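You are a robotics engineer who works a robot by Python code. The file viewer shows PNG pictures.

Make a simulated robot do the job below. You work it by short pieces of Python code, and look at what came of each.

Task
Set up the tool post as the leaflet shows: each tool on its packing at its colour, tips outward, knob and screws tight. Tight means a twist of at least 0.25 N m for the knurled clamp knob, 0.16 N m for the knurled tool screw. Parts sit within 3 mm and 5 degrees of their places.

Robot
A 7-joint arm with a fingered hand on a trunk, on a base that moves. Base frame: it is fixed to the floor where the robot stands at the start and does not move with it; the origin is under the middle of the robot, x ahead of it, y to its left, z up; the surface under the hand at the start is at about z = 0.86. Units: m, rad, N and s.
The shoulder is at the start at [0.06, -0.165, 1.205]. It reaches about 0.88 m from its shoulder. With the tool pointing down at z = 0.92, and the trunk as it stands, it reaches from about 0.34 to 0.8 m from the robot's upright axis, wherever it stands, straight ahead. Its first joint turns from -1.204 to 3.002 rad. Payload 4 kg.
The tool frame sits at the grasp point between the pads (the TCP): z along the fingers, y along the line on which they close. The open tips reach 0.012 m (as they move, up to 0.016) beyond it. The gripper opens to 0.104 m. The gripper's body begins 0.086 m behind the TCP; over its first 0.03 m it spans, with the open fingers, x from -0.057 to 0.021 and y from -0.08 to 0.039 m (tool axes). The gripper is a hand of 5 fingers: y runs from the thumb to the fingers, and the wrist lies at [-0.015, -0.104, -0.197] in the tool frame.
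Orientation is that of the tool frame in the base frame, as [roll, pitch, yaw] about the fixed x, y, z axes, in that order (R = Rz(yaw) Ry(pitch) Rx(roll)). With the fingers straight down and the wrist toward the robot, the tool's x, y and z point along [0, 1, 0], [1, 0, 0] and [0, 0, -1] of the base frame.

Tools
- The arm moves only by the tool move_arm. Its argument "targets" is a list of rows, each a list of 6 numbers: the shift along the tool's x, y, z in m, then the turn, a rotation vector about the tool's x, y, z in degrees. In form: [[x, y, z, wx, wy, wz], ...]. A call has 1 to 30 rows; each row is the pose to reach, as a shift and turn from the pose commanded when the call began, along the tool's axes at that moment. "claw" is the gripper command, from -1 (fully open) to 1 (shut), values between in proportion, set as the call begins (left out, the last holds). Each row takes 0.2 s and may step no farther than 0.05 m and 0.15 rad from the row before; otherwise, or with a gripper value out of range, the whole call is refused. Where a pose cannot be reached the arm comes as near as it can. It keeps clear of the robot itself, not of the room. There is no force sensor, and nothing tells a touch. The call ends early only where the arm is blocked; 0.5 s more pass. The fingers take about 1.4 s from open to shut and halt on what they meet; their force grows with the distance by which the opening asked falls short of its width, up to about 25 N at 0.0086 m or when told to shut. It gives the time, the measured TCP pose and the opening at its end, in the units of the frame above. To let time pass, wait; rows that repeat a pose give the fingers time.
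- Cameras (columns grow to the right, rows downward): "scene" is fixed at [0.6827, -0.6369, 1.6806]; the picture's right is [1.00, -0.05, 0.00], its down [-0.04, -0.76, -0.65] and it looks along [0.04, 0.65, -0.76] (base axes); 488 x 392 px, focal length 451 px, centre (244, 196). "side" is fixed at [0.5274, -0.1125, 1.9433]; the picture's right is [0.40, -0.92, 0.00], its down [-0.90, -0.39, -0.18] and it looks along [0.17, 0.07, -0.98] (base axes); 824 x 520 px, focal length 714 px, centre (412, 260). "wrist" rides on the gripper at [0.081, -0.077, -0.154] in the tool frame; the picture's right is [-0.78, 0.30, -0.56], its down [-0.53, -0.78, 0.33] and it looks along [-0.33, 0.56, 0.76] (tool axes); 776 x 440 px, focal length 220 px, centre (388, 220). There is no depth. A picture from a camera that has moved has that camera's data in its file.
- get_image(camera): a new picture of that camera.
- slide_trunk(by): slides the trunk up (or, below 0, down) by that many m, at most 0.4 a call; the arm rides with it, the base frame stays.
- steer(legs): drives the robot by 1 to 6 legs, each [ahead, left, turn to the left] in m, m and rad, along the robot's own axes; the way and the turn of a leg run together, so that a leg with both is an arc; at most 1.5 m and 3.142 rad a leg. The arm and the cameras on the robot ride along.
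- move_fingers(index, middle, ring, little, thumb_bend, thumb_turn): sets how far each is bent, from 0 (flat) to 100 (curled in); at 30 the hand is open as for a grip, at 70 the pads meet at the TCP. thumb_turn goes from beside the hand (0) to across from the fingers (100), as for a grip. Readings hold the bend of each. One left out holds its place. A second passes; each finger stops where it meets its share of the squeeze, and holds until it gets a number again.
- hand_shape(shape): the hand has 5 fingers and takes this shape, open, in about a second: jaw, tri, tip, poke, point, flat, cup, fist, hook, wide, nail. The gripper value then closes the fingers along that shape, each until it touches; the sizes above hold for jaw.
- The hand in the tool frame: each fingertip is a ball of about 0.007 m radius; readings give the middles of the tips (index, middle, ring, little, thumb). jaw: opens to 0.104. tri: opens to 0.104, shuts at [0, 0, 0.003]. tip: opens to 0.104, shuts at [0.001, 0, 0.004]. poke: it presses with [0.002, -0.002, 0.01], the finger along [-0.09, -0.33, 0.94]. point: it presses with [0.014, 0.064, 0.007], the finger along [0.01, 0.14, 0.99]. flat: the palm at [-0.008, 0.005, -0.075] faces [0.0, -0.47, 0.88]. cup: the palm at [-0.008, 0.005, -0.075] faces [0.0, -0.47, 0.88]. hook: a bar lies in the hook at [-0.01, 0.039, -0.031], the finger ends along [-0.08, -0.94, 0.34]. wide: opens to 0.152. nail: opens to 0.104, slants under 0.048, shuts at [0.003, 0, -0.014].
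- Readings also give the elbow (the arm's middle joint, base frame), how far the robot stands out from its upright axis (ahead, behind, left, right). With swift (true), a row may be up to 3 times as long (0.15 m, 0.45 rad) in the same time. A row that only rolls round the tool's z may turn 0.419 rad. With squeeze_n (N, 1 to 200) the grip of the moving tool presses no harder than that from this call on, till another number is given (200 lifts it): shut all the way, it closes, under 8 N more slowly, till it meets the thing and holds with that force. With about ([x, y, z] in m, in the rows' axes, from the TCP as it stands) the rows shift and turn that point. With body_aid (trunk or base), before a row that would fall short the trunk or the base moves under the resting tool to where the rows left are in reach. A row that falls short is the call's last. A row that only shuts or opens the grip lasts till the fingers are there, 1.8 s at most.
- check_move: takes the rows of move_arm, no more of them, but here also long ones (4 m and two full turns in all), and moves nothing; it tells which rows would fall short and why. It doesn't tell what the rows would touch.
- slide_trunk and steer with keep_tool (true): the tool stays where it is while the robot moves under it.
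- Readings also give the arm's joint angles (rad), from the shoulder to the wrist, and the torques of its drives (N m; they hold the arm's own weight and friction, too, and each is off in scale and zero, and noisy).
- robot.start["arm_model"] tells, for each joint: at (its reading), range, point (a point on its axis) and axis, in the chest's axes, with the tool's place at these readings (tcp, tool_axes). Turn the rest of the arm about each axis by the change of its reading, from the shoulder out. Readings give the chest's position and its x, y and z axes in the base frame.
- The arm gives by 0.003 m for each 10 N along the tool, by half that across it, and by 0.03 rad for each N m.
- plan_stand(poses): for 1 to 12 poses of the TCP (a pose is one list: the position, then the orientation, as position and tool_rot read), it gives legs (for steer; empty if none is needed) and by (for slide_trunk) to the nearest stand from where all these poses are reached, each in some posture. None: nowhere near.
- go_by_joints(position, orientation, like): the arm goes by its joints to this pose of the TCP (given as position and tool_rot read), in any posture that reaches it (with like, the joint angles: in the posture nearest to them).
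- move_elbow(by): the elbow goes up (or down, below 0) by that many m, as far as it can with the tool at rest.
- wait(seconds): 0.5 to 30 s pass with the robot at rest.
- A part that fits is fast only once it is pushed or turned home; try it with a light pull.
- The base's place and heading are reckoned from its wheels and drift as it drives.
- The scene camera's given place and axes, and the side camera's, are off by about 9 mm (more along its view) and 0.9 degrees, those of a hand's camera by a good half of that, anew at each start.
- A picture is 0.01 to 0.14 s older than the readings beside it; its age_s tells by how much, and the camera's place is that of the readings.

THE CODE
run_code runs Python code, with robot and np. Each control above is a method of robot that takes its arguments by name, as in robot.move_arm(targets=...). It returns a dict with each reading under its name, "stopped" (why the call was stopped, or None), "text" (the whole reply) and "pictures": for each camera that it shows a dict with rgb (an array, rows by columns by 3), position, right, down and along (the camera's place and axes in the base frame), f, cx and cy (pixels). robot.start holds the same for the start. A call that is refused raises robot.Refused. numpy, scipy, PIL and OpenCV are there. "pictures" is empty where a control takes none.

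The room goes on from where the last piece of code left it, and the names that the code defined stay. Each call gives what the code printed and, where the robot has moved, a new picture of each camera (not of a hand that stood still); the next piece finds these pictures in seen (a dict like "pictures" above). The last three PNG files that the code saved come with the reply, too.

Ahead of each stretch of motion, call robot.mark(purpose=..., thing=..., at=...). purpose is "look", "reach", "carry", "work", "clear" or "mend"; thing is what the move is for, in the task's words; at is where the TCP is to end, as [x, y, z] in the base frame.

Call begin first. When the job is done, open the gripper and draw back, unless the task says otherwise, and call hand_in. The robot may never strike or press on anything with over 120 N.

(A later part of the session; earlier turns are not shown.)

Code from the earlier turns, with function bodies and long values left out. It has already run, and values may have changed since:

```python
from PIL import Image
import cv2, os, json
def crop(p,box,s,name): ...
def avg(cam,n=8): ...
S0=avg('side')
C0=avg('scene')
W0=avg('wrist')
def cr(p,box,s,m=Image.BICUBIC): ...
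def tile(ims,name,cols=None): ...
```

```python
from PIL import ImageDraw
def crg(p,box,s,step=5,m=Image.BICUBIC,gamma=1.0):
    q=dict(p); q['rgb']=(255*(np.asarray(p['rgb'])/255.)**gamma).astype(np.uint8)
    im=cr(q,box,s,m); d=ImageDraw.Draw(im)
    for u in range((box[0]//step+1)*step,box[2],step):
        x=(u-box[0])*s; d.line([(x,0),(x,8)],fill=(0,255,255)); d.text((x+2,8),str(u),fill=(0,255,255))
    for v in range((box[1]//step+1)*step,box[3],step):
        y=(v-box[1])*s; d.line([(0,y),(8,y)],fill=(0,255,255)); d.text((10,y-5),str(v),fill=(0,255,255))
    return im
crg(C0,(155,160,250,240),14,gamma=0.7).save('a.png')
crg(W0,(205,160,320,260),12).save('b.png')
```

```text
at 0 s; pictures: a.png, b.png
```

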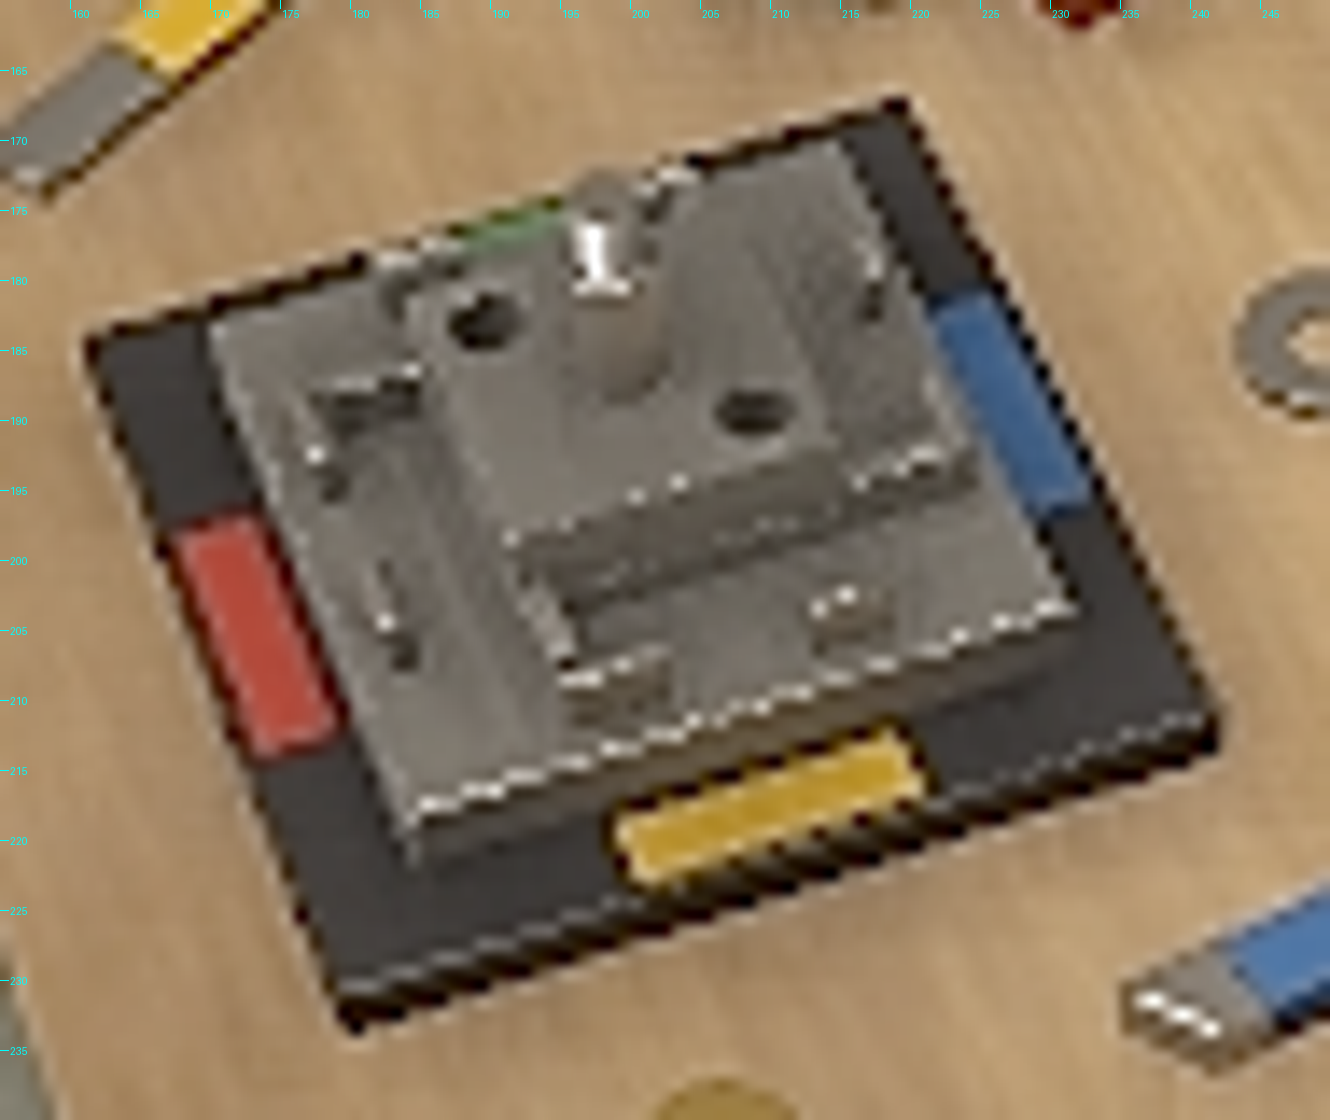

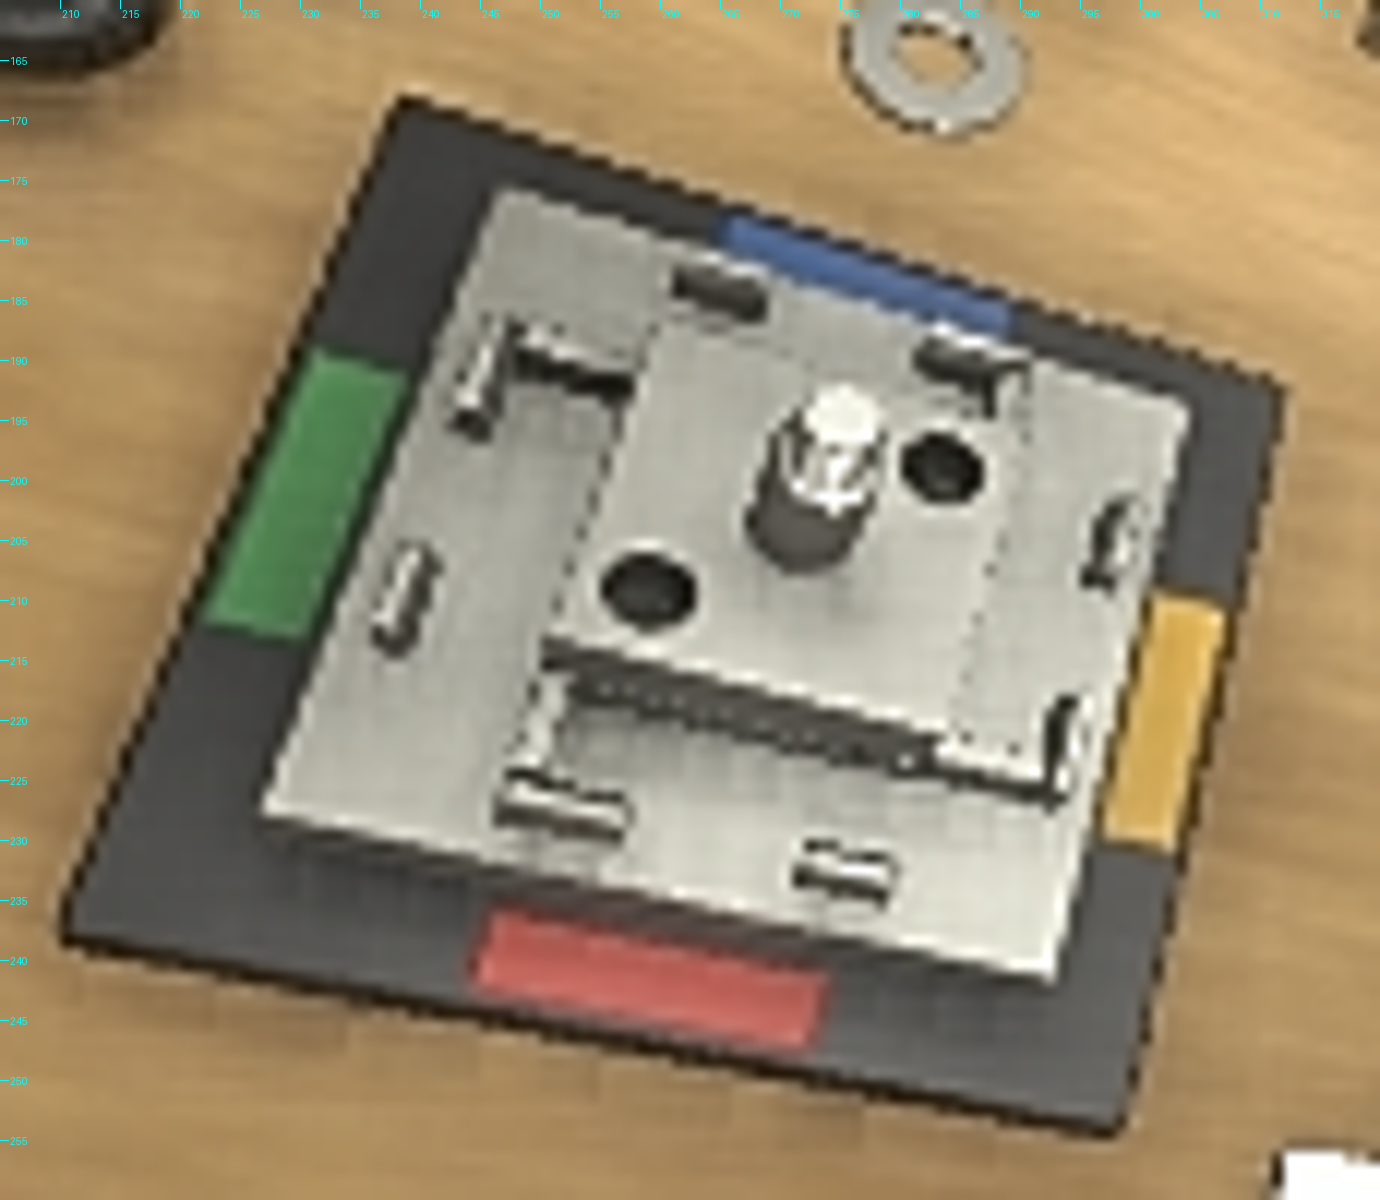

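```python
from scipy.spatial.transform import Rotation as Ro
from scipy.optimize import least_squares
np.set_printoptions(precision=4,suppress=True,linewidth=160)
COR={'side':np.zeros(6),'scene':np.zeros(6),'wrist':np.zeros(6)}
S0['name']='side';C0['name']='scene';W0['name']='wrist'
def campose(p,cor=None,ex=None):
    c=(cor or COR)[p['name']]
    R=np.array([p['right'],p['down'],p['along']]).T
    U,_,Vt=np.linalg.svd(R); R=U@Vt
    t=np.array(p['position'])+R@c[:3]; R=R@Ro.from_rotvec(c[3:]).as_matrix()
    if ex is None: ex=p.get('ex')
    if ex is not None:
        t=t+R@ex[:3]; R=R@Ro.from_rotvec(ex[3:]).as_matrix()
    return t,R
def proj(p,X,cor=None,ex=None):
    t,R=campose(p,cor,ex); Y=(np.asarray(X,float)-t)@R
    return np.stack([p['cx']+p['f']*Y[...,0]/Y[...,2],p['cy']+p['f']*Y[...,1]/Y[...,2]],-1)
def ray(p,uv):
    t,R=campose(p); uv=np.asarray(uv,float)
    d=np.stack([(uv[...,0]-p['cx'])/p['f'],(uv[...,1]-p['cy'])/p['f'],np.ones(uv.shape[:-1])],-1)@R.T
    return t,d
def onz(p,uv,z):
    t,d=ray(p,uv); return t+d*((z-t[2])/d[...,2])[...,None]
def tri(obs):
    A=np.zeros((3,3));b=np.zeros(3)
    for p,uv in obs:
        t,d=ray(p,uv); d=d/np.linalg.norm(d); M=np.eye(3)-np.outer(d,d); A+=M;b+=M@t
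    return np.linalg.solve(A,b)
z_=lambda o,s,X,Y:(o[0]+X/s,o[1]+Y/s)
s1=lambda X,Y:z_((290,220),10,X,Y); c1=lambda X,Y:z_((155,160),14,X,Y); w1=lambda X,Y:z_((205,160),12,X,Y)
sa=lambda X,Y:z_((110,130),4.5,X,Y); sb=lambda X,Y:z_((400,130),5.5,X,Y); cc=lambda X,Y:z_((140,90),5,X,Y)
wa=lambda X,Y:z_((190,100),6,X,Y); wb=lambda X,Y:z_((0,40),5.5,X,Y)
OB={
'bBG':[(S0,s1(180,130)),(C0,c1(905,95)),(W0,w1(400,93))],
'bBY':[(S0,s1(1148,215)),(C0,c1(1220,705)),(W0,w1(1288,387))],
'bRY':[(S0,s1(1055,1180)),(C0,c1(338,990)),(W0,w1(1125,1120))],
'bRG':[(S0,s1(62,1090)),(C0,c1(80,338)),(W0,w1(58,922))],
'sBG':[(S0,s1(277,240)),(C0,c1(838,142)),(W0,w1(498,187))],
'sBY':[(S0,s1(1013,310)),(C0,c1(1075,607)),(W0,w1(1192,402))],
'sRY':[(S0,s1(940,1043)),(C0,c1(410,815)),(W0,w1(1055,980))],
'sRG':[(S0,s1(190,977)),(C0,c1(208,328)),(W0,w1(260,812))],
'hBY':[(S0,s1(717,515)),(C0,c1(755,411)),(W0,w1(942,468))],
'hRG':[(S0,s1(462,721)),(C0,c1(486,322)),(W0,w1(649,591))],
'stud':[(S0,s1(566,577)),(C0,c1(604,198)),(W0,w1(843,415))],
'wash':[(S0,sa(1126,347)),(C0,cc(548,472)),(W0,wa(557,387))],
'pkY':[(S0,sa(645,766)),(C0,cc(143,358)),(W0,wb(912,915))],
'pkR':[(S0,sb(468,641)),(C0,cc(633,824)),(W0,wa(1010,642))],
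'pkG':[(S0,sb(1034,325)),(C0,cc(1035,1032)),(W0,wa(1294,552))],
'pkB':[(C0,cc(240,850)),(W0,wa(854,974))],
'sc1':[(S0,sb(272,1017)),(C0,cc(332,762)),(W0,wa(917,836))],
'sc2':[(S0,sb(507,1040)),(C0,cc(384,882)),(W0,wa(1066,873))],
'sc3':[(S0,sb(744,1061)),(C0,cc(441,1015)),(W0,wa(1197,905))],
'sc4':[(S0,sb(979,1084)),(C0,cc(502,1159)),(W0,wa(1317,934))],
'pin1':[(S0,sa(1001,196)),(C0,cc(592,343)),(W0,wa(468,205))],
'pin2':[(S0,sa(1177,212)),(C0,cc(642,429)),(W0,wa(639,277))],
'knob':[(S0,sa(736,446)),(C0,cc(359,298)),(W0,wa(96,322))],
'tp1':[(S0,sa(320,429)),(C0,cc(260,138)),(W0,wb(498,444))],
'tp2':[(S0,sa(479,594)),(C0,cc(203,239)),(W0,wb(709,683))],
'tp3':[(S0,sa(299,754)),(W0,wb(279,789))],
'tp4':[(S0,sa(139,586)),(C0,cc(126,103)),(W0,wb(12,509))],
'tpc':[(S0,sa(299,583)),(C0,cc(160,151)),(W0,wb(374,577))],
}
def BA(OB,verbose=True,sig=0.35):
    names=list(OB); X0=np.array([tri(OB[n]) for n in names])
    cams=['side','scene','wrist']
    sg={'side':[.005,.005,.009,.009,.009,.009],'scene':[.005,.005,.009,.009,.009,.009],'wrist':[.003,.003,.005,.005,.005,.005]}
    def f(x):
        cor={c:x[6*i:6*i+6] for i,c in enumerate(cams)}; X=x[18:].reshape(-1,3); r=[]
        for n,Xi in zip(names,X):
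            for p,uv in OB[n]: r+=list((proj(p,Xi,cor)-uv)/sig)
        for c in cams: r+=list(cor[c]/sg[c])
        return np.array(r)
    x0=np.concatenate([COR[c] for c in cams]+[X0.ravel()])
    s=least_squares(f,x0,loss='soft_l1',f_scale=2,x_scale=0.001)
    for i,c in enumerate(cams): COR[c]=s.x[6*i:6*i+6].copy()
    X=dict(zip(names,s.x[18:].reshape(-1,3)))
    if verbose:
        print(COR)
        for n in names: print(n,X[n],[np.round(proj(p,X[n])-uv,1).tolist() for p,uv in OB[n]])
    return X
PT=BA(OB)
```

```text
{'side': array([ 0.    ,  0.0026, -0.0013, -0.0109, -0.0009, -0.0067]), 'scene': array([-0.004 ,  0.0051, -0.0002, -0.0028,  0.0093,  0.0094]), 'wrist': array([ 0.0001, -0.0034, -0.0003,  0.0029, -0.0004, -0.0052])}
bBG [0.6715 0.1218 0.8869] [[0.1, -0.1], [-0.1, 0.0], [-0.1, -0.0]]
bBY [ 0.7176 -0.0177  0.8881] [[-0.0, 0.1], [0.0, 0.1], [0.0, -0.2]]
bRY [ 0.5792 -0.0635  0.8876] [[-0.1, 0.3], [0.3, -0.1], [0.0, -0.1]]
bRG [0.5327 0.0761 0.8858] [[0.2, 0.2], [0.4, -0.2], [-0.2, 0.0]]
sBG [0.66   0.0986 0.9   ] [[0.0, 0.0], [-0.1, 0.1], [-0.0, -0.2]]
sBY [ 0.6946 -0.0062  0.9013] [[0.1, -0.3], [-0.2, -0.1], [-0.1, 0.3]]
sRY [ 0.5903 -0.0407  0.9007] [[0.0, 0.1], [-0.1, 0.1], [-0.0, -0.3]]
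sRG [0.5553 0.0636 0.9001] [[0.2, 0.0], [-0.0, -0.0], [-0.1, -0.0]]
hBY [0.6459 0.0182 0.9246] [[0.2, -0.2], [-0.1, -0.1], [-0.1, 0.1]]
hRG [0.6036 0.0395 0.9248] [[-0.0, -0.0], [0.0, -0.0], [0.0, 0.0]]
stud [0.6251 0.0289 0.9642] [[0.0, -0.4], [-0.1, -0.2], [-0.0, 0.5]]
wash [0.7412 0.0677 0.8786] [[-0.1, 0.1], [0.2, -0.1], [0.0, 0.2]]
pkY [0.5462 0.155  0.8799] [[-0.1, -0.1], [-0.0, -0.0], [0.1, 0.1]]
pkR [ 0.7612 -0.1318  0.8794] [[0.1, -0.0], [0.0, -0.1], [-0.1, 0.1]]
pkG [ 0.9055 -0.2416  0.8868] [[0.2, -0.0], [-0.2, 0.1], [-0.3, -0.4]]
pkB [ 0.598  -0.1354  0.8823] [[0.1, -0.0], [-0.0, 0.1]]
sc1 [ 0.6387 -0.1227  0.9239] [[0.1, 0.1], [0.1, -0.1], [-0.1, -0.1]]
sc2 [ 0.6577 -0.1807  0.9245] [[-0.1, 0.0], [-0.1, 0.1], [0.1, -0.2]]
sc3 [ 0.6772 -0.239   0.9238] [[-0.3, 0.0], [0.0, 0.2], [0.4, -0.2]]
sc4 [ 0.6961 -0.297   0.9245] [[-0.2, -0.0], [-0.0, 0.2], [0.3, -0.1]]
pin1 [0.7659 0.1226 0.908 ] [[-0.2, -0.0], [0.0, -0.0], [0.2, 0.1]]
pin2 [0.7847 0.0664 0.907 ] [[-0.1, 0.0], [0.2, -0.2], [0.1, 0.3]]
knob [0.6542 0.1689 0.9007] [[-0.2, -0.2], [-0.1, -0.1], [0.2, 0.3]]
tp1 [0.6042 0.3    0.8952] [[-0.1, -0.0], [-0.1, 0.0], [0.0, -0.0]]
tp2 [0.5754 0.2279 0.8904] [[-0.1, 0.1], [0.0, 0.1], [0.0, -0.1]]
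tp3 [0.5036 0.2579 0.892 ] [[-0.1, 0.0], [0.0, -0.0]]
tp4 [0.5325 0.3291 0.8987] [[0.1, 0.0], [-0.0, 0.2], [-0.0, -0.1]]
tpc [0.5542 0.2777 0.9076] [[0.1, 0.2], [0.2, 0.2], [-0.1, -0.2]]
at 0 s; pictures: none, as the robot has not moved
```

```python
def Rz(a): c,s=np.cos(a),np.sin(a); return np.array([[c,-s,0],[s,c,0],[0,0,1]])
rad=np.radians; deg=np.degrees
def ortho(p,c,yaw,half=(0.08,0.08),res=0.00016,grid=0.01,gamma=1.0,lines=False):
    # picture: right = +u (yaw), up = +v
    c=np.asarray(c,float); R=Rz(yaw)
    us=np.arange(-half[0],half[0],res)+res/2; vs=np.arange(half[1],-half[1],-res)-res/2
    U,V=np.meshgrid(us,vs); X=c+U[...,None]*R[:,0]+V[...,None]*R[:,1]
    uv=(proj(p,X)-0.5).astype(np.float32)
    im=cv2.remap(np.asarray(p['rgb']).astype(np.uint8),uv[...,0],uv[...,1],cv2.INTER_CUBIC)
    im=(255*(im/255.)**gamma).astype(np.uint8)
    im=Image.fromarray(im); d=ImageDraw.Draw(im)
    if grid:
        for k in range(-int(half[0]/grid),int(half[0]/grid)+1):
            x=(k*grid+half[0])/res; d.line([(x,0),(x,8)],fill=(0,255,255)); d.text((x+2,8),'%g'%round(k*grid*1000,1),fill=(0,255,255))
            for j in range(-int(half[1]/grid),int(half[1]/grid)+1):
                y=(half[1]-j*grid)/res
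                q=4 if (k==0 and j==0) else 1
                d.line([(x-q,y),(x+q,y)],fill=(255,0,255)); d.line([(x,y-q),(x,y+q)],fill=(255,0,255))
        for j in range(-int(half[1]/grid),int(half[1]/grid)+1):
            y=(half[1]-j*grid)/res; d.line([(0,y),(8,y)],fill=(0,255,255)); d.text((10,y-5),'%g'%round(j*grid*1000,1),fill=(0,255,255))
    return im
def postframe(PT):
    c=np.mean([PT[k] for k in ['sBG','sBY','sRY','sRG']],0)
    u=sum(PT[a+'BG']+PT[a+'BY']-PT[a+'RG']-PT[a+'RY'] for a in 'bs'); v=sum(PT[a+'BG']-PT[a+'BY']+PT[a+'RG']-PT[a+'RY'] for a in 'bs')
    return c,(np.arctan2(u[1],u[0])+np.arctan2(v[1],v[0])-np.pi/2)/2
PC,PY=postframe(PT); print(PC,deg(PY))
for k in PT: print(k,(PT[k]-PC)@Rz(PY)*1000)
ortho(S0,PC+[0,0,0.008],PY,(0.065,0.065),0.00012).save('a.png')
```

```text
[0.6251 0.0288 0.9005] 18.349260593220066
bBG [ 73.3114  73.68   -13.636 ]
bBY [ 73.1609 -73.2433 -12.3779]
bRY [-72.6098 -73.2218 -12.8897]
bRG [-72.7587  73.9879 -14.6845]
sBG [55.1538 55.2033 -0.4865]
sBY [ 55.0024 -55.121    0.7354]
sRY [-54.9187 -55.0752   0.1367]
sRG [-55.2375  54.9929  -0.3856]
hBY [ 16.4585 -16.6665  24.1048]
hRG [-17.016   16.9012  24.303 ]
stud [ 0.0647  0.0965 63.7139]
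wash [122.481    0.2861 -21.9177]
pkY [-35.1824 144.5584 -20.6167]
pkR [  78.6515 -195.2848  -21.1181]
pkG [ 181.0684 -344.9574  -13.7416]
pkB [ -77.3783 -147.3538  -18.2158]
sc1 [ -34.7726 -148.1432   23.4059]
sc2 [ -35.0285 -209.1685   23.9303]
sc3 [ -34.7804 -270.5878   23.2906]
sc4 [ -35.1072 -331.6596   23.9257]
pin1 [163.195   44.6718   7.479 ]
pin2 [163.3343 -14.5628   6.497 ]
knob [ 71.7642 123.8189   0.2238]
tp1 [ 65.5562 263.9324  -5.2946]
tp2 [ 15.532  204.5802 -10.154 ]
tp3 [-43.1392 255.6919  -8.5691]
tp4 [  6.7128 314.1774  -1.8729]
tpc [ 11.0794 258.4789   7.0343]
at 0 s; pictures: a.png
```

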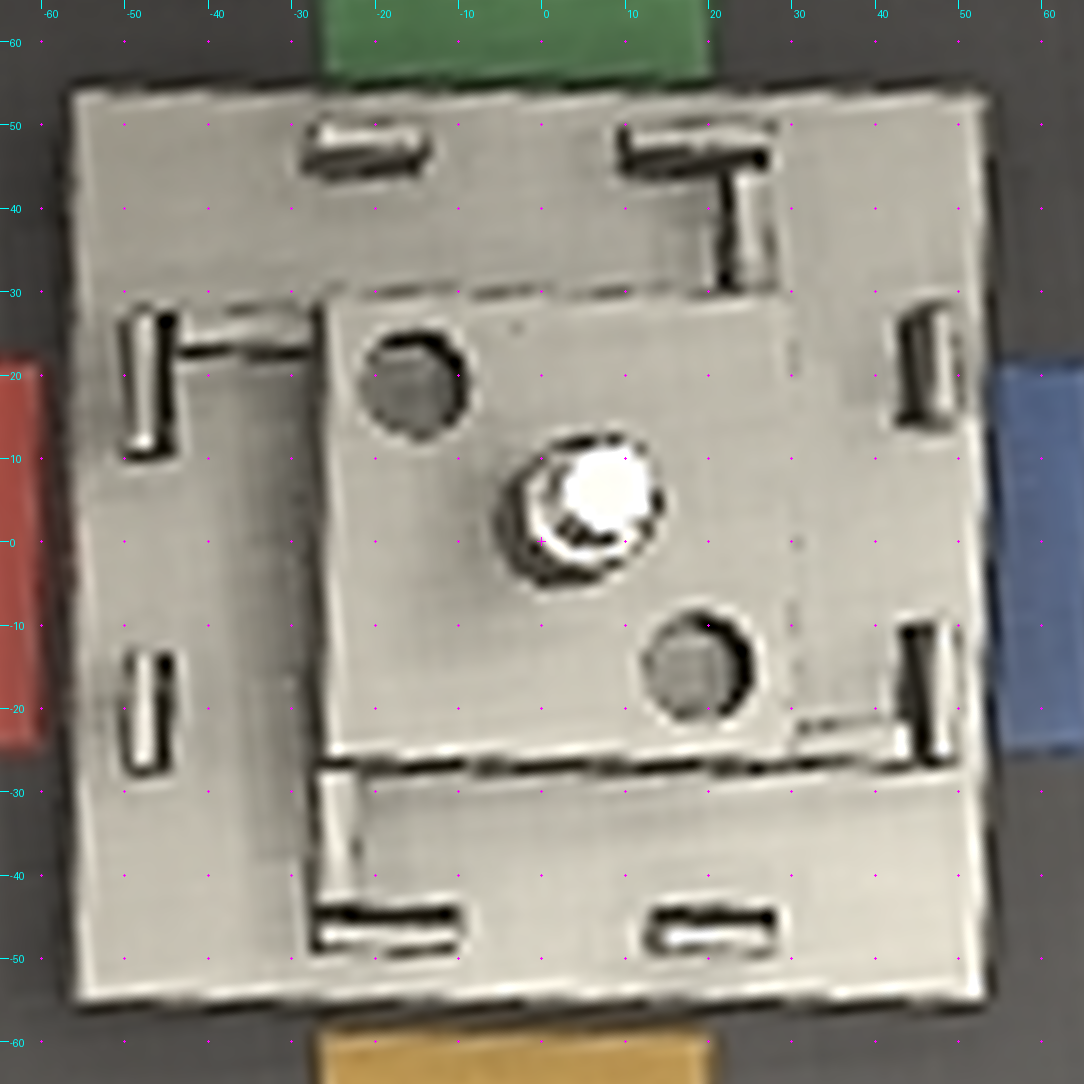

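```python
def ang2(p,a,b,z):
    A=onz(p,a,z);B=onz(p,b,z); return (A+B)/2,np.arctan2(*(B-A)[1::-1]),np.linalg.norm(B-A)
G={}
G['pkY']=ang2(S0,sa(595,644),sa(697,888),0.880)
G['pkR']=ang2(S0,sb(305,618),sb(631,662),0.880)
G['pkG']=ang2(S0,sb(893,246),sb(1177,405),0.886)
G['pkB']=ang2(W0,wa(728,960),wa(968,988),0.882)
G['tR']=ang2(S0,sa(846,357),sa(792,121),0.892)
G['tY']=ang2(S0,sb(375,105),sb(110,268),0.892)
G['tB']=ang2(S0,sb(179,383),sb(197,687),0.892)
G['tG']=ang2(S0,sb(717,778),sb(919,548),0.892)
for k,v in G.items(): print(k,v[0],deg(v[1]),v[2])
ims=[]
for k in ['pkY','pkR','pkG','pkB']:
    for p in (S0,C0,W0): ims.append(ortho(p,G[k][0],G[k][1],(0.06,0.022),0.00022))
tile(ims,'a.png',3)
ims=[]
for k in ['tR','tY','tB','tG']:
    for p in (S0,C0,W0): ims.append(ortho(p,G[k][0]+Rz(G[k][1])[:,0]*0.01,G[k][1],(0.06,0.022),0.00022))
tile(ims,'b.png',3)
```

```text
pkY [0.5464 0.1547 0.88  ] -131.9125441100498 0.08969775623573245
pkR [ 0.7613 -0.1315  0.88  ] -74.19444512896362 0.09060568404695823
pkG [ 0.9057 -0.2415  0.886 ] -97.03082728474934 0.08966104969523608
pkB [ 0.598  -0.1355  0.882 ] -68.12112612197008 0.09148467331086055
tR [0.7314 0.1763 0.892 ] 37.703595027184846 0.0853380607998085
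tY [ 0.8524 -0.0243  0.892 ] 146.1403214834048 0.08796538944788357
tB [ 0.7551 -0.0496  0.892 ] -153.34760017332792 0.08545911206774034
tG [ 0.7912 -0.2213  0.892 ] -18.213747346845004 0.08570975326662536
at 0 s; pictures: a.png, b.png
```

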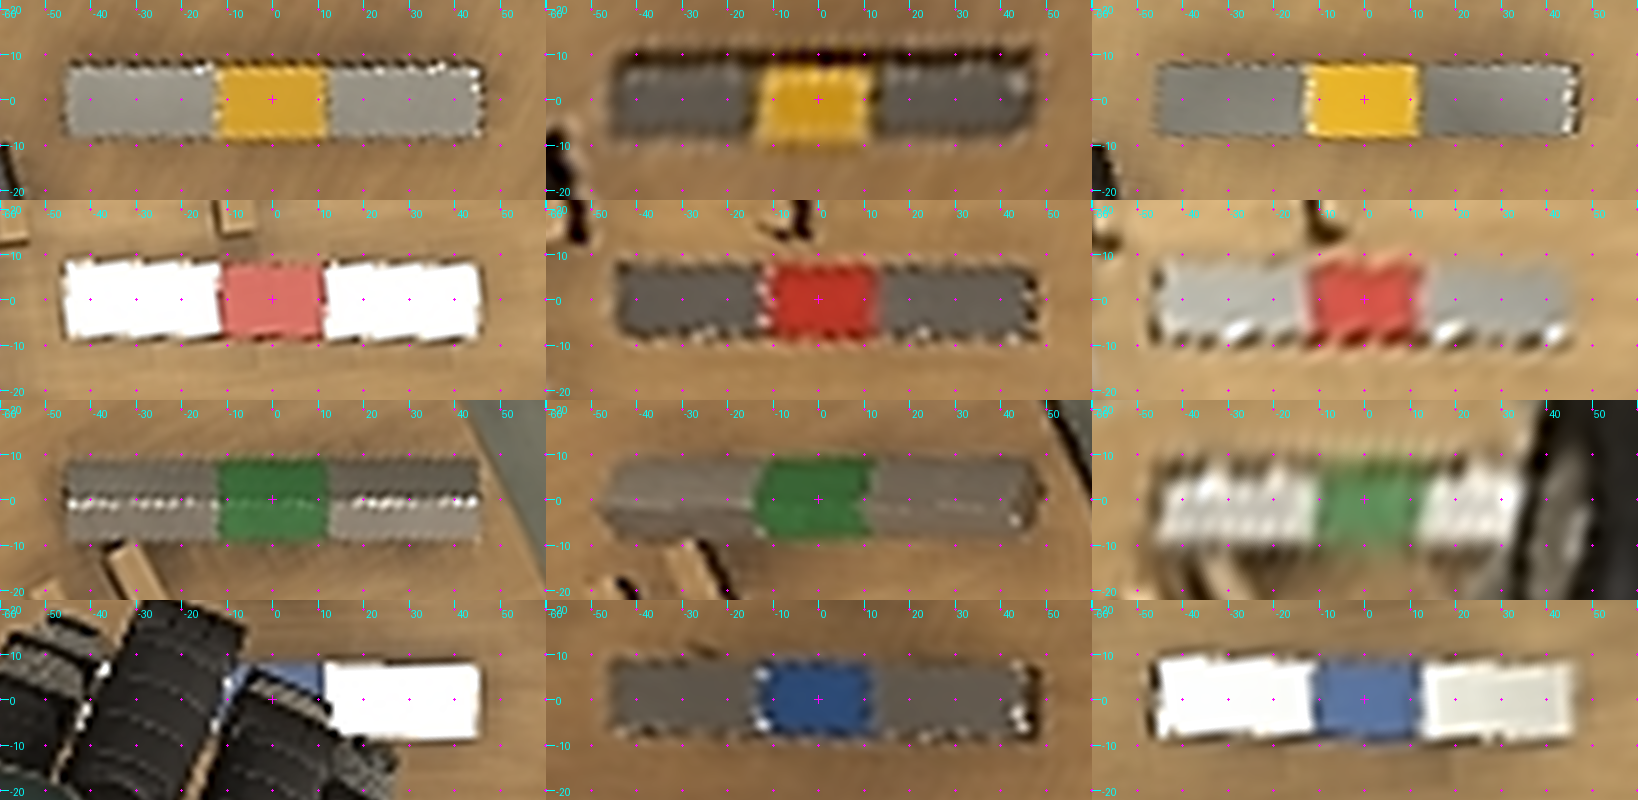

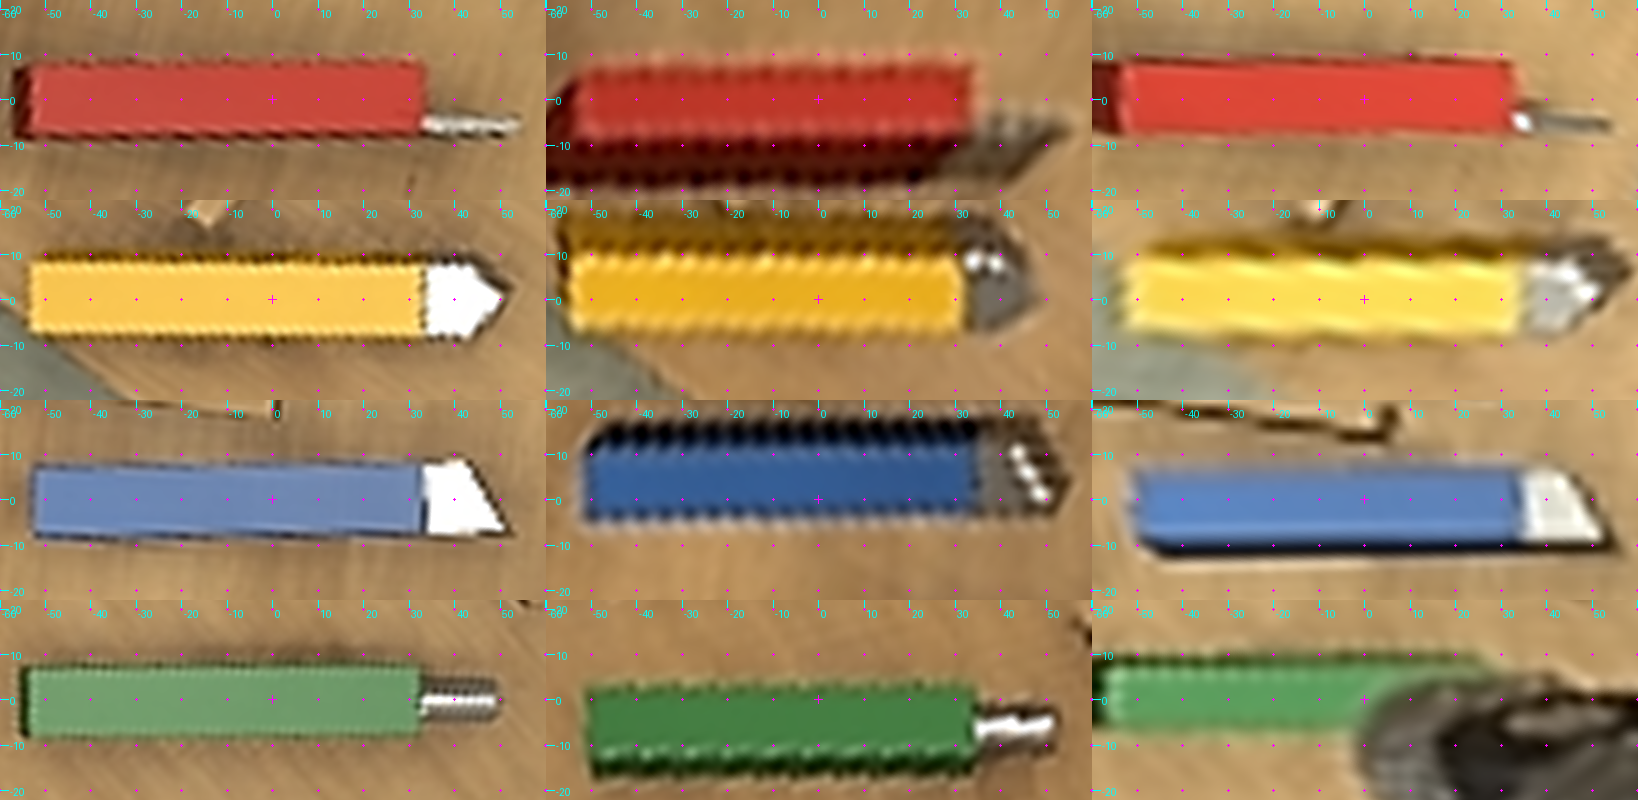

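```python
AM=robot.start['arm_model']
Q0=np.array(AM['at']); QL=np.array(AM['range']); AP=np.array(AM['point']); AA=np.array(AM['axis']); AA/=np.linalg.norm(AA,axis=1)[:,None]
T0p=np.array(AM['tcp']); T0R=np.array(AM['tool_axes']).T
U,_,Vt=np.linalg.svd(T0R); T0R=U@Vt
KK=[np.array([[0,-a[2],a[1]],[a[2],0,-a[0]],[-a[1],a[0],0]]) for a in AA]; KK2=[k@k for k in KK]
def fk(q):
    R=np.eye(3); t=np.zeros(3); ps=[];ax=[]
    for i in range(7):
        ps.append(R@AP[i]+t); ax.append(R@AA[i]); d=q[i]-Q0[i]
        Ri=np.eye(3)+np.sin(d)*KK[i]+(1-np.cos(d))*KK2[i]
        t=t+R@(AP[i]-Ri@AP[i]); R=R@Ri
    return R@T0p+t,R@T0R,np.array(ps),np.array(ax)
def logR(R):
    v=np.array([R[2,1]-R[1,2],R[0,2]-R[2,0],R[1,0]-R[0,1]])/2; s=np.linalg.norm(v); c=(np.trace(R)-1)/2
    if s<1e-9: return v if c>0 else Ro.from_matrix(R).as_rotvec()
    return v/s*np.arctan2(s,c)
def ik(p,R,q,it=60,m=0.05):
    q=np.array(q,float)
    for _ in range(it):
        P,Rr,ps,ax=fk(q); e=np.r_[p-P,0.3*logR(R@Rr.T)]
        if np.linalg.norm(e)<2e-4: return q,True
        J=np.r_[np.cross(ax,P-ps).T,0.3*ax.T]
        for k in range(2):
            dq=J.T@np.linalg.solve(J@J.T+1e-4*np.eye(6),e)
            hit=((q<=QL[:,0]+m+1e-6)&(dq<0))|((q>=QL[:,1]-m-1e-6)&(dq>0))
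            if not hit.any(): break
            J=J.copy(); J[:,hit]=0
        dq*=min(1,0.3/max(1e-9,np.abs(dq).max())); q=np.clip(q+dq,QL[:,0]+m,QL[:,1]-m)
    return q,False
def Rdown(psi,tx=0,ty=0):
    # psi: heading of the tool's y (thumb -> fingers); tx,ty: leans about the tool's x,y (deg)
    a=rad(psi); y=np.array([np.cos(a),np.sin(a),0]); z=np.array([0,0,-1.]); x=np.cross(y,z)
    return np.c_[x,y,z]@Ro.from_rotvec(rad([tx,ty,0])).as_matrix()
def yawrange(P,stand):
    x,y,h,zc=stand; Rc=Rz(rad(h)); p=Rc.T@(np.array(P)-[x,y,zc])
    for p0 in (20,50,-10,80):
        q0,ok=ik(p,Rdown(p0),Q0,150)
        if ok: break
    if not ok: return None
    out=[]
    for sgn in (-1,1):
        q=q0; a=p0
        while abs(a-p0)<250:
            q2,ok=ik(p,Rdown(a+5*sgn),q)
            if not ok or np.abs(q2-q).max()>0.6: break
            q=q2;a+=5*sgn
        out.append(a+h)
    return out
print(fk(Q0)[2])
pts={'post':[0.625,0.029,0.92],'pkG':[0.905,-0.24,0.885],'tY':[0.83,-0.01,0.885],'plate':[0.554,0.278,0.9],'pkY':[0.546,0.155,0.88],'pkB':[0.598,-0.135,0.88],'tR':[0.76,0.2,0.885]}
for st in [(0,0,0,1.205),(0.15,0,0,1.205),(0.15,0,18,1.205),(0.15,0,18,1.35),(0.15,0,18,1.1),(0.18,-0.05,18,1.205),(0.15,0.08,18,1.205),(0.15,0.08,0,1.205)]:
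    print(st,{k:yawrange(v,st) for k,v in pts.items()})
for uv in [(0,350),(265,373),(580,404),(824,425),(363,113),(628,107),(80,340),(120,117),(620,160),(609,389)]:
    print(uv,onz(S0,uv,0.865))
```

```text
[[ 0.0569 -0.0921  0.0003]
 [ 0.0569 -0.1621  0.0004]
 [ 0.1339 -0.2289  0.003 ]
 [ 0.3241 -0.3723  0.0202]
 [ 0.3609 -0.2936  0.078 ]
 [ 0.4006 -0.1114  0.1901]
 [ 0.4339 -0.1115  0.1463]]
(0, 0, 0, 1.205) {'post': [-105, 45], 'pkG': None, 'tY': None, 'plate': [-5, 60], 'pkY': [-75, 60], 'pkB': [-230, 35], 'tR': None}
(0.15, 0, 0, 1.205) {'post': [-230, 65], 'pkG': [-70, 5], 'tY': [-80, 35], 'plate': [-15, 85], 'pkY': [-230, 85], 'pkB': [-230, 50], 'tR': [-35, 50]}
(0.15, 0, 18, 1.205) {'post': [-212, 68], 'pkG': [-97, 8], 'tY': [-112, 38], 'plate': [-212, 88], 'pkY': [-212, 93], 'pkB': [-212, 48], 'tR': [-82, 58]}
(0.15, 0, 18, 1.35) {'post': [28, 78], 'pkG': None, 'tY': [-87, 38], 'plate': [-77, 93], 'pkY': [58, 98], 'pkB': [18, 63], 'tR': [-57, 58]}
(0.15, 0, 18, 1.1) {'post': [-212, 63], 'pkG': [-102, 8], 'tY': [-122, 38], 'plate': [-212, 88], 'pkY': [-212, 88], 'pkB': [23, 43], 'tR': [-87, 58]}
(0.18, -0.05, 18, 1.205) {'post': [-212, 73], 'pkG': [-112, 18], 'tY': [-122, 48], 'plate': [-47, 93], 'pkY': [-212, 98], 'pkB': [28, 58], 'tR': [-72, 63]}
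(0.15, 0.08, 18, 1.205) {'post': [-212, 58], 'pkG': None, 'tY': [-132, 33], 'plate': [-212, 88], 'pkY': [-212, 88], 'pkB': [-212, 123], 'tR': [-117, 58]}
(0.15, 0.08, 0, 1.205) {'post': [-230, 55], 'pkG': [-65, -5], 'tY': [-95, 30], 'plate': [-60, 85], 'pkY': [-230, 85], 'pkB': [-230, 35], 'tR': [-70, 50]}
(0, 350) [0.3263 0.4739 0.865 ]
(265, 373) [0.4551 0.0949 0.865 ]
(580, 404) [ 0.6013 -0.3522  0.865 ]
(824, 425) [ 0.7173 -0.6927  0.865 ]
(363, 113) [0.8863 0.1295 0.865 ]
(628, 107) [ 1.0651 -0.2534  0.865 ]
(80, 340) [0.3876 0.3711 0.865 ]
(120, 117) [0.7252 0.4807 0.865 ]
(620, 160) [ 0.9776 -0.2729  0.865 ]
(609, 389) [ 0.639  -0.3837  0.865 ]
at 0 s; pictures: none, as the robot has not moved
```

```python
rng=np.random.default_rng(0)
def tochest(P,R,stand):
    x,y,h,zc=stand; Rc=Rz(rad(h)); return Rc.T@(np.array(P)-[x,y,zc]),Rc.T@R
def sols(P,R,stand,n=14):
    p,Rr=tochest(P,R,stand); out=[]
    for i in range(n):
        q=np.r_[rng.uniform(0.3,2.2),rng.uniform(0,1.3),rng.uniform(-1.8,0.5),rng.uniform(0.8,2),rng.uniform(-2.7,2.7),rng.uniform(-1.9,1.9),rng.uniform(-2.9,2.9)]
        q,ok=ik(p,Rr,q,80)
        if ok: out.append(q)
    return out
def marg(q): return np.minimum(q-QL[:,0],QL[:,1]-q).min()
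st=(0.17,-0.03,18,1.205)
for nm,P in [('post',[0.625,0.029,0.91]),('tG',[0.81,-0.23,0.885])]:
  print(nm)
  for psi in range(-270,90,30):
    S=sols(P,Rdown(psi),st,24)
    for sg in (1,-1):
        T=[q for q in S if q[5]*sg>0]
        if T:
            q=max(T,key=marg); print(psi,sg,np.round(q,2),round(marg(q),2),'elbow',np.round(fk(q)[2][3],2))
```

```text
post
-270 1 [ 0.49  0.67 -0.46  2.   -1.92  1.47  2.65] 0.35 elbow [ 0.2  -0.37 -0.23]
-270 -1 [ 1.23  1.02 -1.47  2.    1.55 -0.86 -0.36] 0.51 elbow [ 0.24 -0.44 -0.06]
-240 1 [ 1.5   0.9  -1.78  1.8  -1.08  0.96  2.02] 0.71 elbow [ 0.28 -0.42 -0.02]
-240 -1 [ 1.26  0.91 -1.46  1.8   1.91 -1.11 -1.05] 0.71 elbow [ 0.27 -0.42 -0.06]
-210 1 [ 1.36  0.76 -1.56  1.62 -1.08  1.39  1.6 ] 0.62 elbow [ 0.31 -0.38 -0.05]
-210 -1 [ 1.18  0.74 -1.31  1.62  1.93 -1.51 -1.48] 0.5 elbow [ 0.3  -0.38 -0.09]
-180 1 [ 1.5   0.59 -1.76  1.5  -1.01  1.58  1.16] 0.42 elbow [ 0.35 -0.34 -0.02]
-180 -1 [ 1.61  0.57 -1.93  1.5   2.24 -1.5  -2.04] 0.5 elbow [ 0.35 -0.33  0.01]
-150 1 [ 1.68  0.42 -2.05  1.48 -0.97  1.64  0.71] 0.37 elbow [ 0.37 -0.28  0.03]
-150 -1 [ 1.47  0.48 -1.72  1.47  1.97 -1.82 -2.33] 0.18 elbow [ 0.37 -0.3  -0.03]
-120 1 [ 1.93  0.17 -2.42  1.56 -0.9   1.48  0.23] 0.15 elbow [ 0.38 -0.21  0.11]
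-120 -1 [ 1.66  0.37 -1.99  1.56  1.92 -1.78 -2.74] 0.23 elbow [ 0.38 -0.27  0.02]
-90 1 [ 1.88  0.23 -2.27  1.72 -1.28  1.57  0.03] 0.29 elbow [ 0.38 -0.22  0.09]
-60 1 [ 1.91  0.26 -2.28  1.92 -1.59  1.52 -0.23] 0.29 elbow [ 0.37 -0.23  0.1 ]
-60 -1 [ 1.66  0.41 -1.98  1.92  1.35 -1.82  2.88] 0.12 elbow [ 0.38 -0.28  0.02]
-30 1 [ 1.44  0.58 -1.76  2.12 -2.24  1.88 -0.77] 0.12 elbow [ 0.35 -0.33 -0.04]
-30 -1 [ 1.75  0.48 -2.1   2.12  1.09 -1.63  2.54] 0.38 elbow [ 0.36 -0.3   0.05]
0 1 [ 0.15 -0.16 -0.26  2.25  2.69  1.83 -2.83] 0.17 elbow [ 0.13 -0.1  -0.33]
0 -1 [ 0.14 -0.22 -0.23  2.25 -0.49 -1.8   0.25] 0.19 elbow [ 0.12 -0.09 -0.33]
30 1 [ 1.04  0.93 -1.34  2.28 -2.51  1.32 -1.99] 0.24 elbow [ 0.25 -0.42 -0.1 ]
30 -1 [ 1.76  0.85 -2.15  2.28  0.66 -1.03  1.56] 0.24 elbow [ 0.29 -0.41  0.03]
60 1 [ 1.19  1.05 -1.47  2.18 -2.16  0.91 -2.62] 0.33 elbow [ 0.23 -0.45 -0.07]
60 -1 [ 1.59  1.02 -1.94  2.18  0.96 -0.73  0.69] 0.33 elbow [ 0.25 -0.44 -0.  ]
tG
-270 1 [ 1.26  1.11 -1.49  1.07 -0.93  1.22  1.64] 0.78 elbow [ 0.22 -0.46 -0.05]
-270 -1 [ 1.13  1.1  -1.27  1.07  2.1  -1.28 -1.46] 0.73 elbow [ 0.22 -0.46 -0.07]
-240 1 [ 1.34  0.89 -1.58  0.73 -0.93  1.61  1.13] 0.4 elbow [ 0.28 -0.41 -0.05]
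-240 -1 [ 1.39  0.89 -1.71  0.73  2.3  -1.58 -2.03] 0.43 elbow [ 0.28 -0.41 -0.04]
-210 1 [ 1.51  0.62 -2.35  0.42 -0.51  1.8   0.51] 0.21 elbow [ 0.34 -0.35 -0.03]
-210 -1 [ 1.52  0.61 -2.36  0.42  2.65 -1.8  -2.64] 0.21 elbow [ 0.34 -0.35 -0.03]
-180 1 [ 1.52  0.24  2.37  0.42  0.69  1.86 -0.24] 0.15 elbow [ 0.38 -0.26 -0.03]
-180 -1 [ 1.53  0.26  2.47  0.42 -2.54 -1.85  2.92] 0.08 elbow [ 0.38 -0.26 -0.03]
-150 1 [ 1.54 -0.    2.07  0.73  0.72  1.66 -0.81] 0.35 elbow [ 0.4  -0.18 -0.02]
-150 -1 [ 1.56  0.01  2.15  0.73 -2.49 -1.64  2.35] 0.37 elbow [ 0.4  -0.18 -0.01]
-120 1 [ 1.08 -0.19  1.01  1.06  1.56  1.75 -1.53] 0.21 elbow [ 0.36 -0.11 -0.15]
-120 -1 [ 1.1  -0.2   1.05  1.06 -1.61 -1.73  1.61] 0.2 elbow [ 0.36 -0.11 -0.14]
-90 1 [ 1.63  0.84 -2.06  1.37 -1.86  1.64 -0.69] 0.37 elbow [ 0.3  -0.4   0.01]
-90 -1 [ 1.7   0.81 -2.18  1.37  1.34 -1.58  2.47] 0.39 elbow [ 0.3  -0.4   0.02]
-60 1 [ 1.53  1.02 -1.89  1.61 -2.2   1.51 -1.06] 0.49 elbow [ 0.25 -0.44 -0.01]
-60 -1 [ 1.39  1.03 -1.69  1.61  0.87 -1.58  2.04] 0.43 elbow [ 0.24 -0.44 -0.04]
-30 1 [ 1.25  1.19 -1.54  1.74 -2.4   1.28 -1.55] 0.46 elbow [ 0.19 -0.47 -0.04]
-30 -1 [ 0.86  1.15 -1.04  1.74  0.64 -1.39  1.46] 0.62 elbow [ 0.18 -0.47 -0.09]
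0 1 [ 1.21  1.31 -1.51  1.74 -2.28  0.89 -2.11] 0.58 elbow [ 0.16 -0.49 -0.04]
0 -1 [ 0.78  1.27 -0.99  1.74  0.82 -0.98  0.93] 0.77 elbow [ 0.15 -0.48 -0.07]
30 1 [ 0.38  0.44  0.38  1.61 -2.52  1.56  2.65] 0.34 elbow [ 0.19 -0.32 -0.27]
30 -1 [ 1.02  1.34 -1.28  1.61  1.38 -0.69  0.09] 0.9 elbow [ 0.14 -0.49 -0.04]
60 1 [ 1.14  1.27 -1.38  1.37 -1.16  0.85  2.27] 0.73 elbow [ 0.17 -0.48 -0.05]
60 -1 [ 0.76  1.2  -0.84  1.37  1.78 -0.99 -0.81] 1.02 elbow [ 0.16 -0.47 -0.09]
at 0 s; pictures: none, as the robot has not moved
```

```python
def ikopt(p,R,q,n=25):
    q,ok=ik(p,R,q,100,0.0)
    if not ok: return q,False
    for _ in range(n):
        P,Rr,ps,ax=fk(q); J=np.r_[np.cross(ax,P-ps).T,0.3*ax.T]
        N=np.linalg.svd(J)[2][-1]
        g=-np.exp(-(q-QL[:,0])/0.15)+np.exp(-(QL[:,1]-q)/0.15); g=g/np.abs(g).max()
        s=-np.clip(N@g*0.25,-0.12,0.12)
        q2,ok=ik(p,R,q+N*s,20,0.0)
        if not ok: break
        q=q2
    return q,True
def seed(psi): return np.array([1.5,0.7,-1.8,1.7,-1.6,1.4,np.clip(-1.2-rad(psi)*0.85,-2.8,2.8)])
def ploc(u,v,z): return PC*[1,1,0]+Rz(PY)@[u,v,0]+[0,0,z]
need={'pkG':([0.905,-0.24,0.89],-7),'pkG2':([0.905,-0.24,0.89],-187),'tY':([0.825,-0.005,0.885],56),'tY2':([0.825,-0.005,0.885],-124),'tG':([0.82,-0.23,0.885],-108),'tG2':([0.82,-0.23,0.885],72),'tR':([0.76,0.2,0.885],-52),'tB':([0.725,-0.065,0.885],-63),
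'sB':(ploc(.036,.058,.91),18),'sB2':(ploc(.036,.058,.91),-162),'sY':(ploc(.058,-.036,.91),-72),'sR':(ploc(-.036,-.058,.91),-162),'sR2':(ploc(-.036,-.058,.91),18),'sG':(ploc(-.058,.036,.91),-252),'sG2':(ploc(-.058,.036,.91),-72),'pl':([0.554,0.278,0.9],-20),'k':(ploc(0,0,.97),-30),'pkY':([0.571,0.182,0.88],-42),'pkB':([0.585,-0.1,0.88],22)}
print(list(need))
for st in [(0.15,0,18,1.205),(0.19,-0.02,18,1.205),(0.19,-0.02,18,1.13),(0.19,-0.02,18,1.28),(0.2,-0.08,18,1.205),(0.2,0.0,0,1.205),(0.16,-0.06,30,1.205)]:
    o=[]
    for k,(P,psi) in need.items():
        p,R=tochest(P,Rdown(psi),st); q,ok=ikopt(p,R,seed(psi-st[2]+18))
        o.append('%s %.2f%s'%(k,marg(q),'' if q[5]>0 else 'B') if ok else k+' X')
    print(st,' | '.join(o))
for uv in [(265,375),(300,420),(350,438),(435,460),(490,498),(525,458),(550,515),(152,464),(606,493),(582,425),(690,430)]: print(uv,onz(S0,uv,0.0))
```

```text
['pkG', 'pkG2', 'tY', 'tY2', 'tG', 'tG2', 'tR', 'tB', 'sB', 'sB2', 'sY', 'sR', 'sR2', 'sG', 'sG2', 'pl', 'k', 'pkY', 'pkB']
(0.15, 0, 18, 1.205) pkG 0.68 | pkG2 X | tY X | tY2 X | tG 0.34 | tG2 X | tR 0.38 | tB 0.39 | sB 0.40 | sB2 0.37 | sY 0.36 | sR 0.40 | sR2 0.13 | sG 0.45 | sG2 0.38 | pl 0.28 | k 0.34 | pkY 0.39 | pkB 0.10
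(0.19, -0.02, 18, 1.205) pkG 0.71 | pkG2 X | tY X | tY2 0.18 | tG 0.32 | tG2 X | tR 0.34 | tB 0.37 | sB 0.33 | sB2 0.43 | sY 0.36 | sR 0.45 | sR2 0.03 | sG 0.34 | sG2 0.40 | pl 0.19 | k 0.28 | pkY 0.32 | pkB X
(0.19, -0.02, 18, 1.13) pkG 0.76 | pkG2 X | tY X | tY2 0.13 | tG 0.24 | tG2 X | tR 0.35 | tB 0.34 | sB 0.28 | sB2 0.37 | sY 0.34 | sR 0.38 | sR2 X | sG 0.29 | sG2 0.41 | pl 0.19 | k 0.28 | pkY 0.32 | pkB X
(0.19, -0.02, 18, 1.28) pkG 0.62 | pkG2 X | tY X | tY2 0.22 | tG 0.41 | tG2 X | tR 0.31 | tB 0.41 | sB 0.26 | sB2 0.47 | sY 0.38 | sR 0.50 | sR2 0.02 | sG 0.44 | sG2 0.38 | pl 0.19 | k 0.34 | pkY 0.32 | pkB 0.00
(0.2, -0.08, 18, 1.205) pkG 0.63 | pkG2 X | tY 0.02 | tY2 0.11 | tG 0.31 | tG2 X | tR 0.15 | tB 0.38 | sB 0.45 | sB2 0.41 | sY 0.36 | sR 0.48 | sR2 0.08 | sG 0.22 | sG2 0.39 | pl 0.05 | k 0.41 | pkY 0.18 | pkB X
(0.2, 0.0, 0, 1.205) pkG 0.75 | pkG2 X | tY X | tY2 X | tG 0.34 | tG2 X | tR 0.01 | tB 0.42 | sB 0.44 | sB2 0.34 | sY 0.38 | sR 0.44 | sR2 0.14 | sG 0.47 | sG2 0.32 | pl X | k 0.39 | pkY 0.09 | pkB 0.09
(0.16, -0.06, 30, 1.205) pkG 0.71 | pkG2 X | tY X | tY2 0.16 | tG 0.30 | tG2 X | tR 0.39 | tB 0.35 | sB 0.37 | sB2 0.41 | sY 0.33 | sR 0.43 | sR2 0.06 | sG 0.37 | sG2 0.37 | pl 0.33 | k 0.33 | pkY 0.39 | pkB X
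(265, 375) [ 0.3943  0.2598 -0.    ]
(300, 420) [0.3251 0.1233 0.    ]
(350, 438) [ 0.3361 -0.0178  0.    ]
(435, 460) [ 0.3746 -0.2462  0.    ]
(490, 498) [ 0.3441 -0.4157  0.    ]
(525, 458) [ 0.4744 -0.4614  0.    ]
(550, 515) [ 0.3675 -0.5748  0.    ]
(152, 464) [0.0666 0.4317 0.    ]
(606, 493) [ 0.4773 -0.6886  0.    ]
(582, 425) [ 0.6138 -0.5681  0.    ]
(690, 430) [ 0.7167 -0.8353  0.    ]
at 0 s; pictures: none, as the robot has not moved
```

```python
e=tri([(S0,(252,509)),(W0,(105,408)),(C0,(69,305))]); print('estop',e)
zb=e[2]-0.02
for uv in [(70,286),(88,292),(98,310),(100,340),(93,385),(30,287)]: print('scene',uv,onz(C0,uv,zb))
for uv in [(40,420),(80,385),(120,374),(170,380),(205,395),(216,415),(212,438)]: print('wrist',uv,onz(W0,uv,zb))
for uv in [(160,280),(155,310),(140,335),(143,370),(146,388)]: print('cable',uv,onz(C0,uv,0))
for st in [(0.08,-0.02,35,1.205),(0.08,-0.02,50,1.205),(0.08,-0.08,50,1.205),(0.08,-0.12,70,1.205),(0.08,-0.08,50,1.13)]:
    o=[]
    for k,(P,psi) in need.items():
        p,R=tochest(P,Rdown(psi),st); q,ok=ikopt(p,R,seed(psi)+[0,rad(st[2]-18),0,0,0,0,0])
        o.append('%s %.2f%s'%(k,marg(q),'' if q[5]>0 else 'B') if ok else k+' X')
    print(st,' | '.join(o))
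tile([cr(C0,(0,230,200,392),4),cr(W0,(0,280,400,440),2.2)],'a.png')
```

```text
estop [0.1318 0.107  0.26  ]
scene (70, 286) [0.1137 0.1921 0.24  ]
scene (88, 292) [0.1815 0.1637 0.24  ]
scene (98, 310) [0.2264 0.0919 0.24  ]
scene (100, 340) [ 0.248  -0.0161  0.24  ]
scene (93, 385) [ 0.2461 -0.1593  0.24  ]
scene (30, 287) [-0.0278  0.1977  0.24  ]
wrist (40, 420) [0.082  0.2108 0.24  ]
wrist (80, 385) [0.1616 0.1966 0.24  ]
wrist (120, 374) [0.2041 0.1362 0.24  ]
wrist (170, 380) [0.2201 0.0118 0.24  ]
wrist (205, 395) [ 0.2067 -0.1061  0.24  ]
wrist (216, 415) [ 0.1658 -0.1713  0.24  ]
wrist (212, 438) [ 0.1113 -0.1975  0.24  ]
cable (160, 280) [0.3921 0.3344 0.    ]
cable (155, 310) [0.3791 0.1988 0.    ]
cable (140, 335) [0.3275 0.0979 0.    ]
cable (143, 370) [ 0.3493 -0.0374  0.    ]
cable (146, 388) [ 0.3648 -0.1023  0.    ]
(0.08, -0.02, 35, 1.205) pkG 0.50 | pkG2 X | tY X | tY2 X | tG 0.36 | tG2 X | tR 0.45 | tB 0.39 | sB 0.46 | sB2 0.30 | sY 0.32 | sR 0.32 | sR2 0.23 | sG 0.56 | sG2 0.31 | pl 0.45 | k 0.35 | pkY 0.39 | pkB 0.21
(0.08, -0.02, 50, 1.205) pkG 0.48 | pkG2 X | tY X | tY2 X | tG 0.36 | tG2 0.21B | tR 0.43 | tB 0.35 | sB 0.35 | sB2 0.32 | sY 0.24 | sR 0.26 | sR2 0.16 | sG 0.47 | sG2 0.21 | pl 0.41 | k 0.21 | pkY 0.34 | pkB 0.17
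(0.08, -0.08, 50, 1.205) pkG 0.68 | pkG2 X | tY X | tY2 X | tG 0.33 | tG2 0.27B | tR 0.43 | tB 0.34 | sB 0.45 | sB2 0.32 | sY 0.27 | sR 0.32 | sR2 0.18 | sG 0.50 | sG2 0.26 | pl 0.43 | k 0.26 | pkY 0.36 | pkB 0.14
(0.08, -0.12, 70, 1.205) pkG 0.68 | pkG2 X | tY X | tY2 X | tG 0.39 | tG2 0.71B | tR 0.41 | tB 0.38 | sB 0.38 | sB2 0.31 | sY 0.15 | sR 0.35 | sR2 0.13 | sG 0.45 | sG2 0.14 | pl 0.38 | k 0.15 | pkY 0.31 | pkB 0.11
(0.08, -0.08, 50, 1.13) pkG 0.59 | pkG2 X | tY X | tY2 X | tG 0.18 | tG2 0.45B | tR 0.36 | tB 0.21 | sB 0.40 | sB2 0.23 | sY 0.18 | sR 0.18 | sR2 0.12 | sG 0.46 | sG2 0.20 | pl 0.40 | k 0.18 | pkY 0.32 | pkB 0.05
at 0 s; pictures: a.png
```

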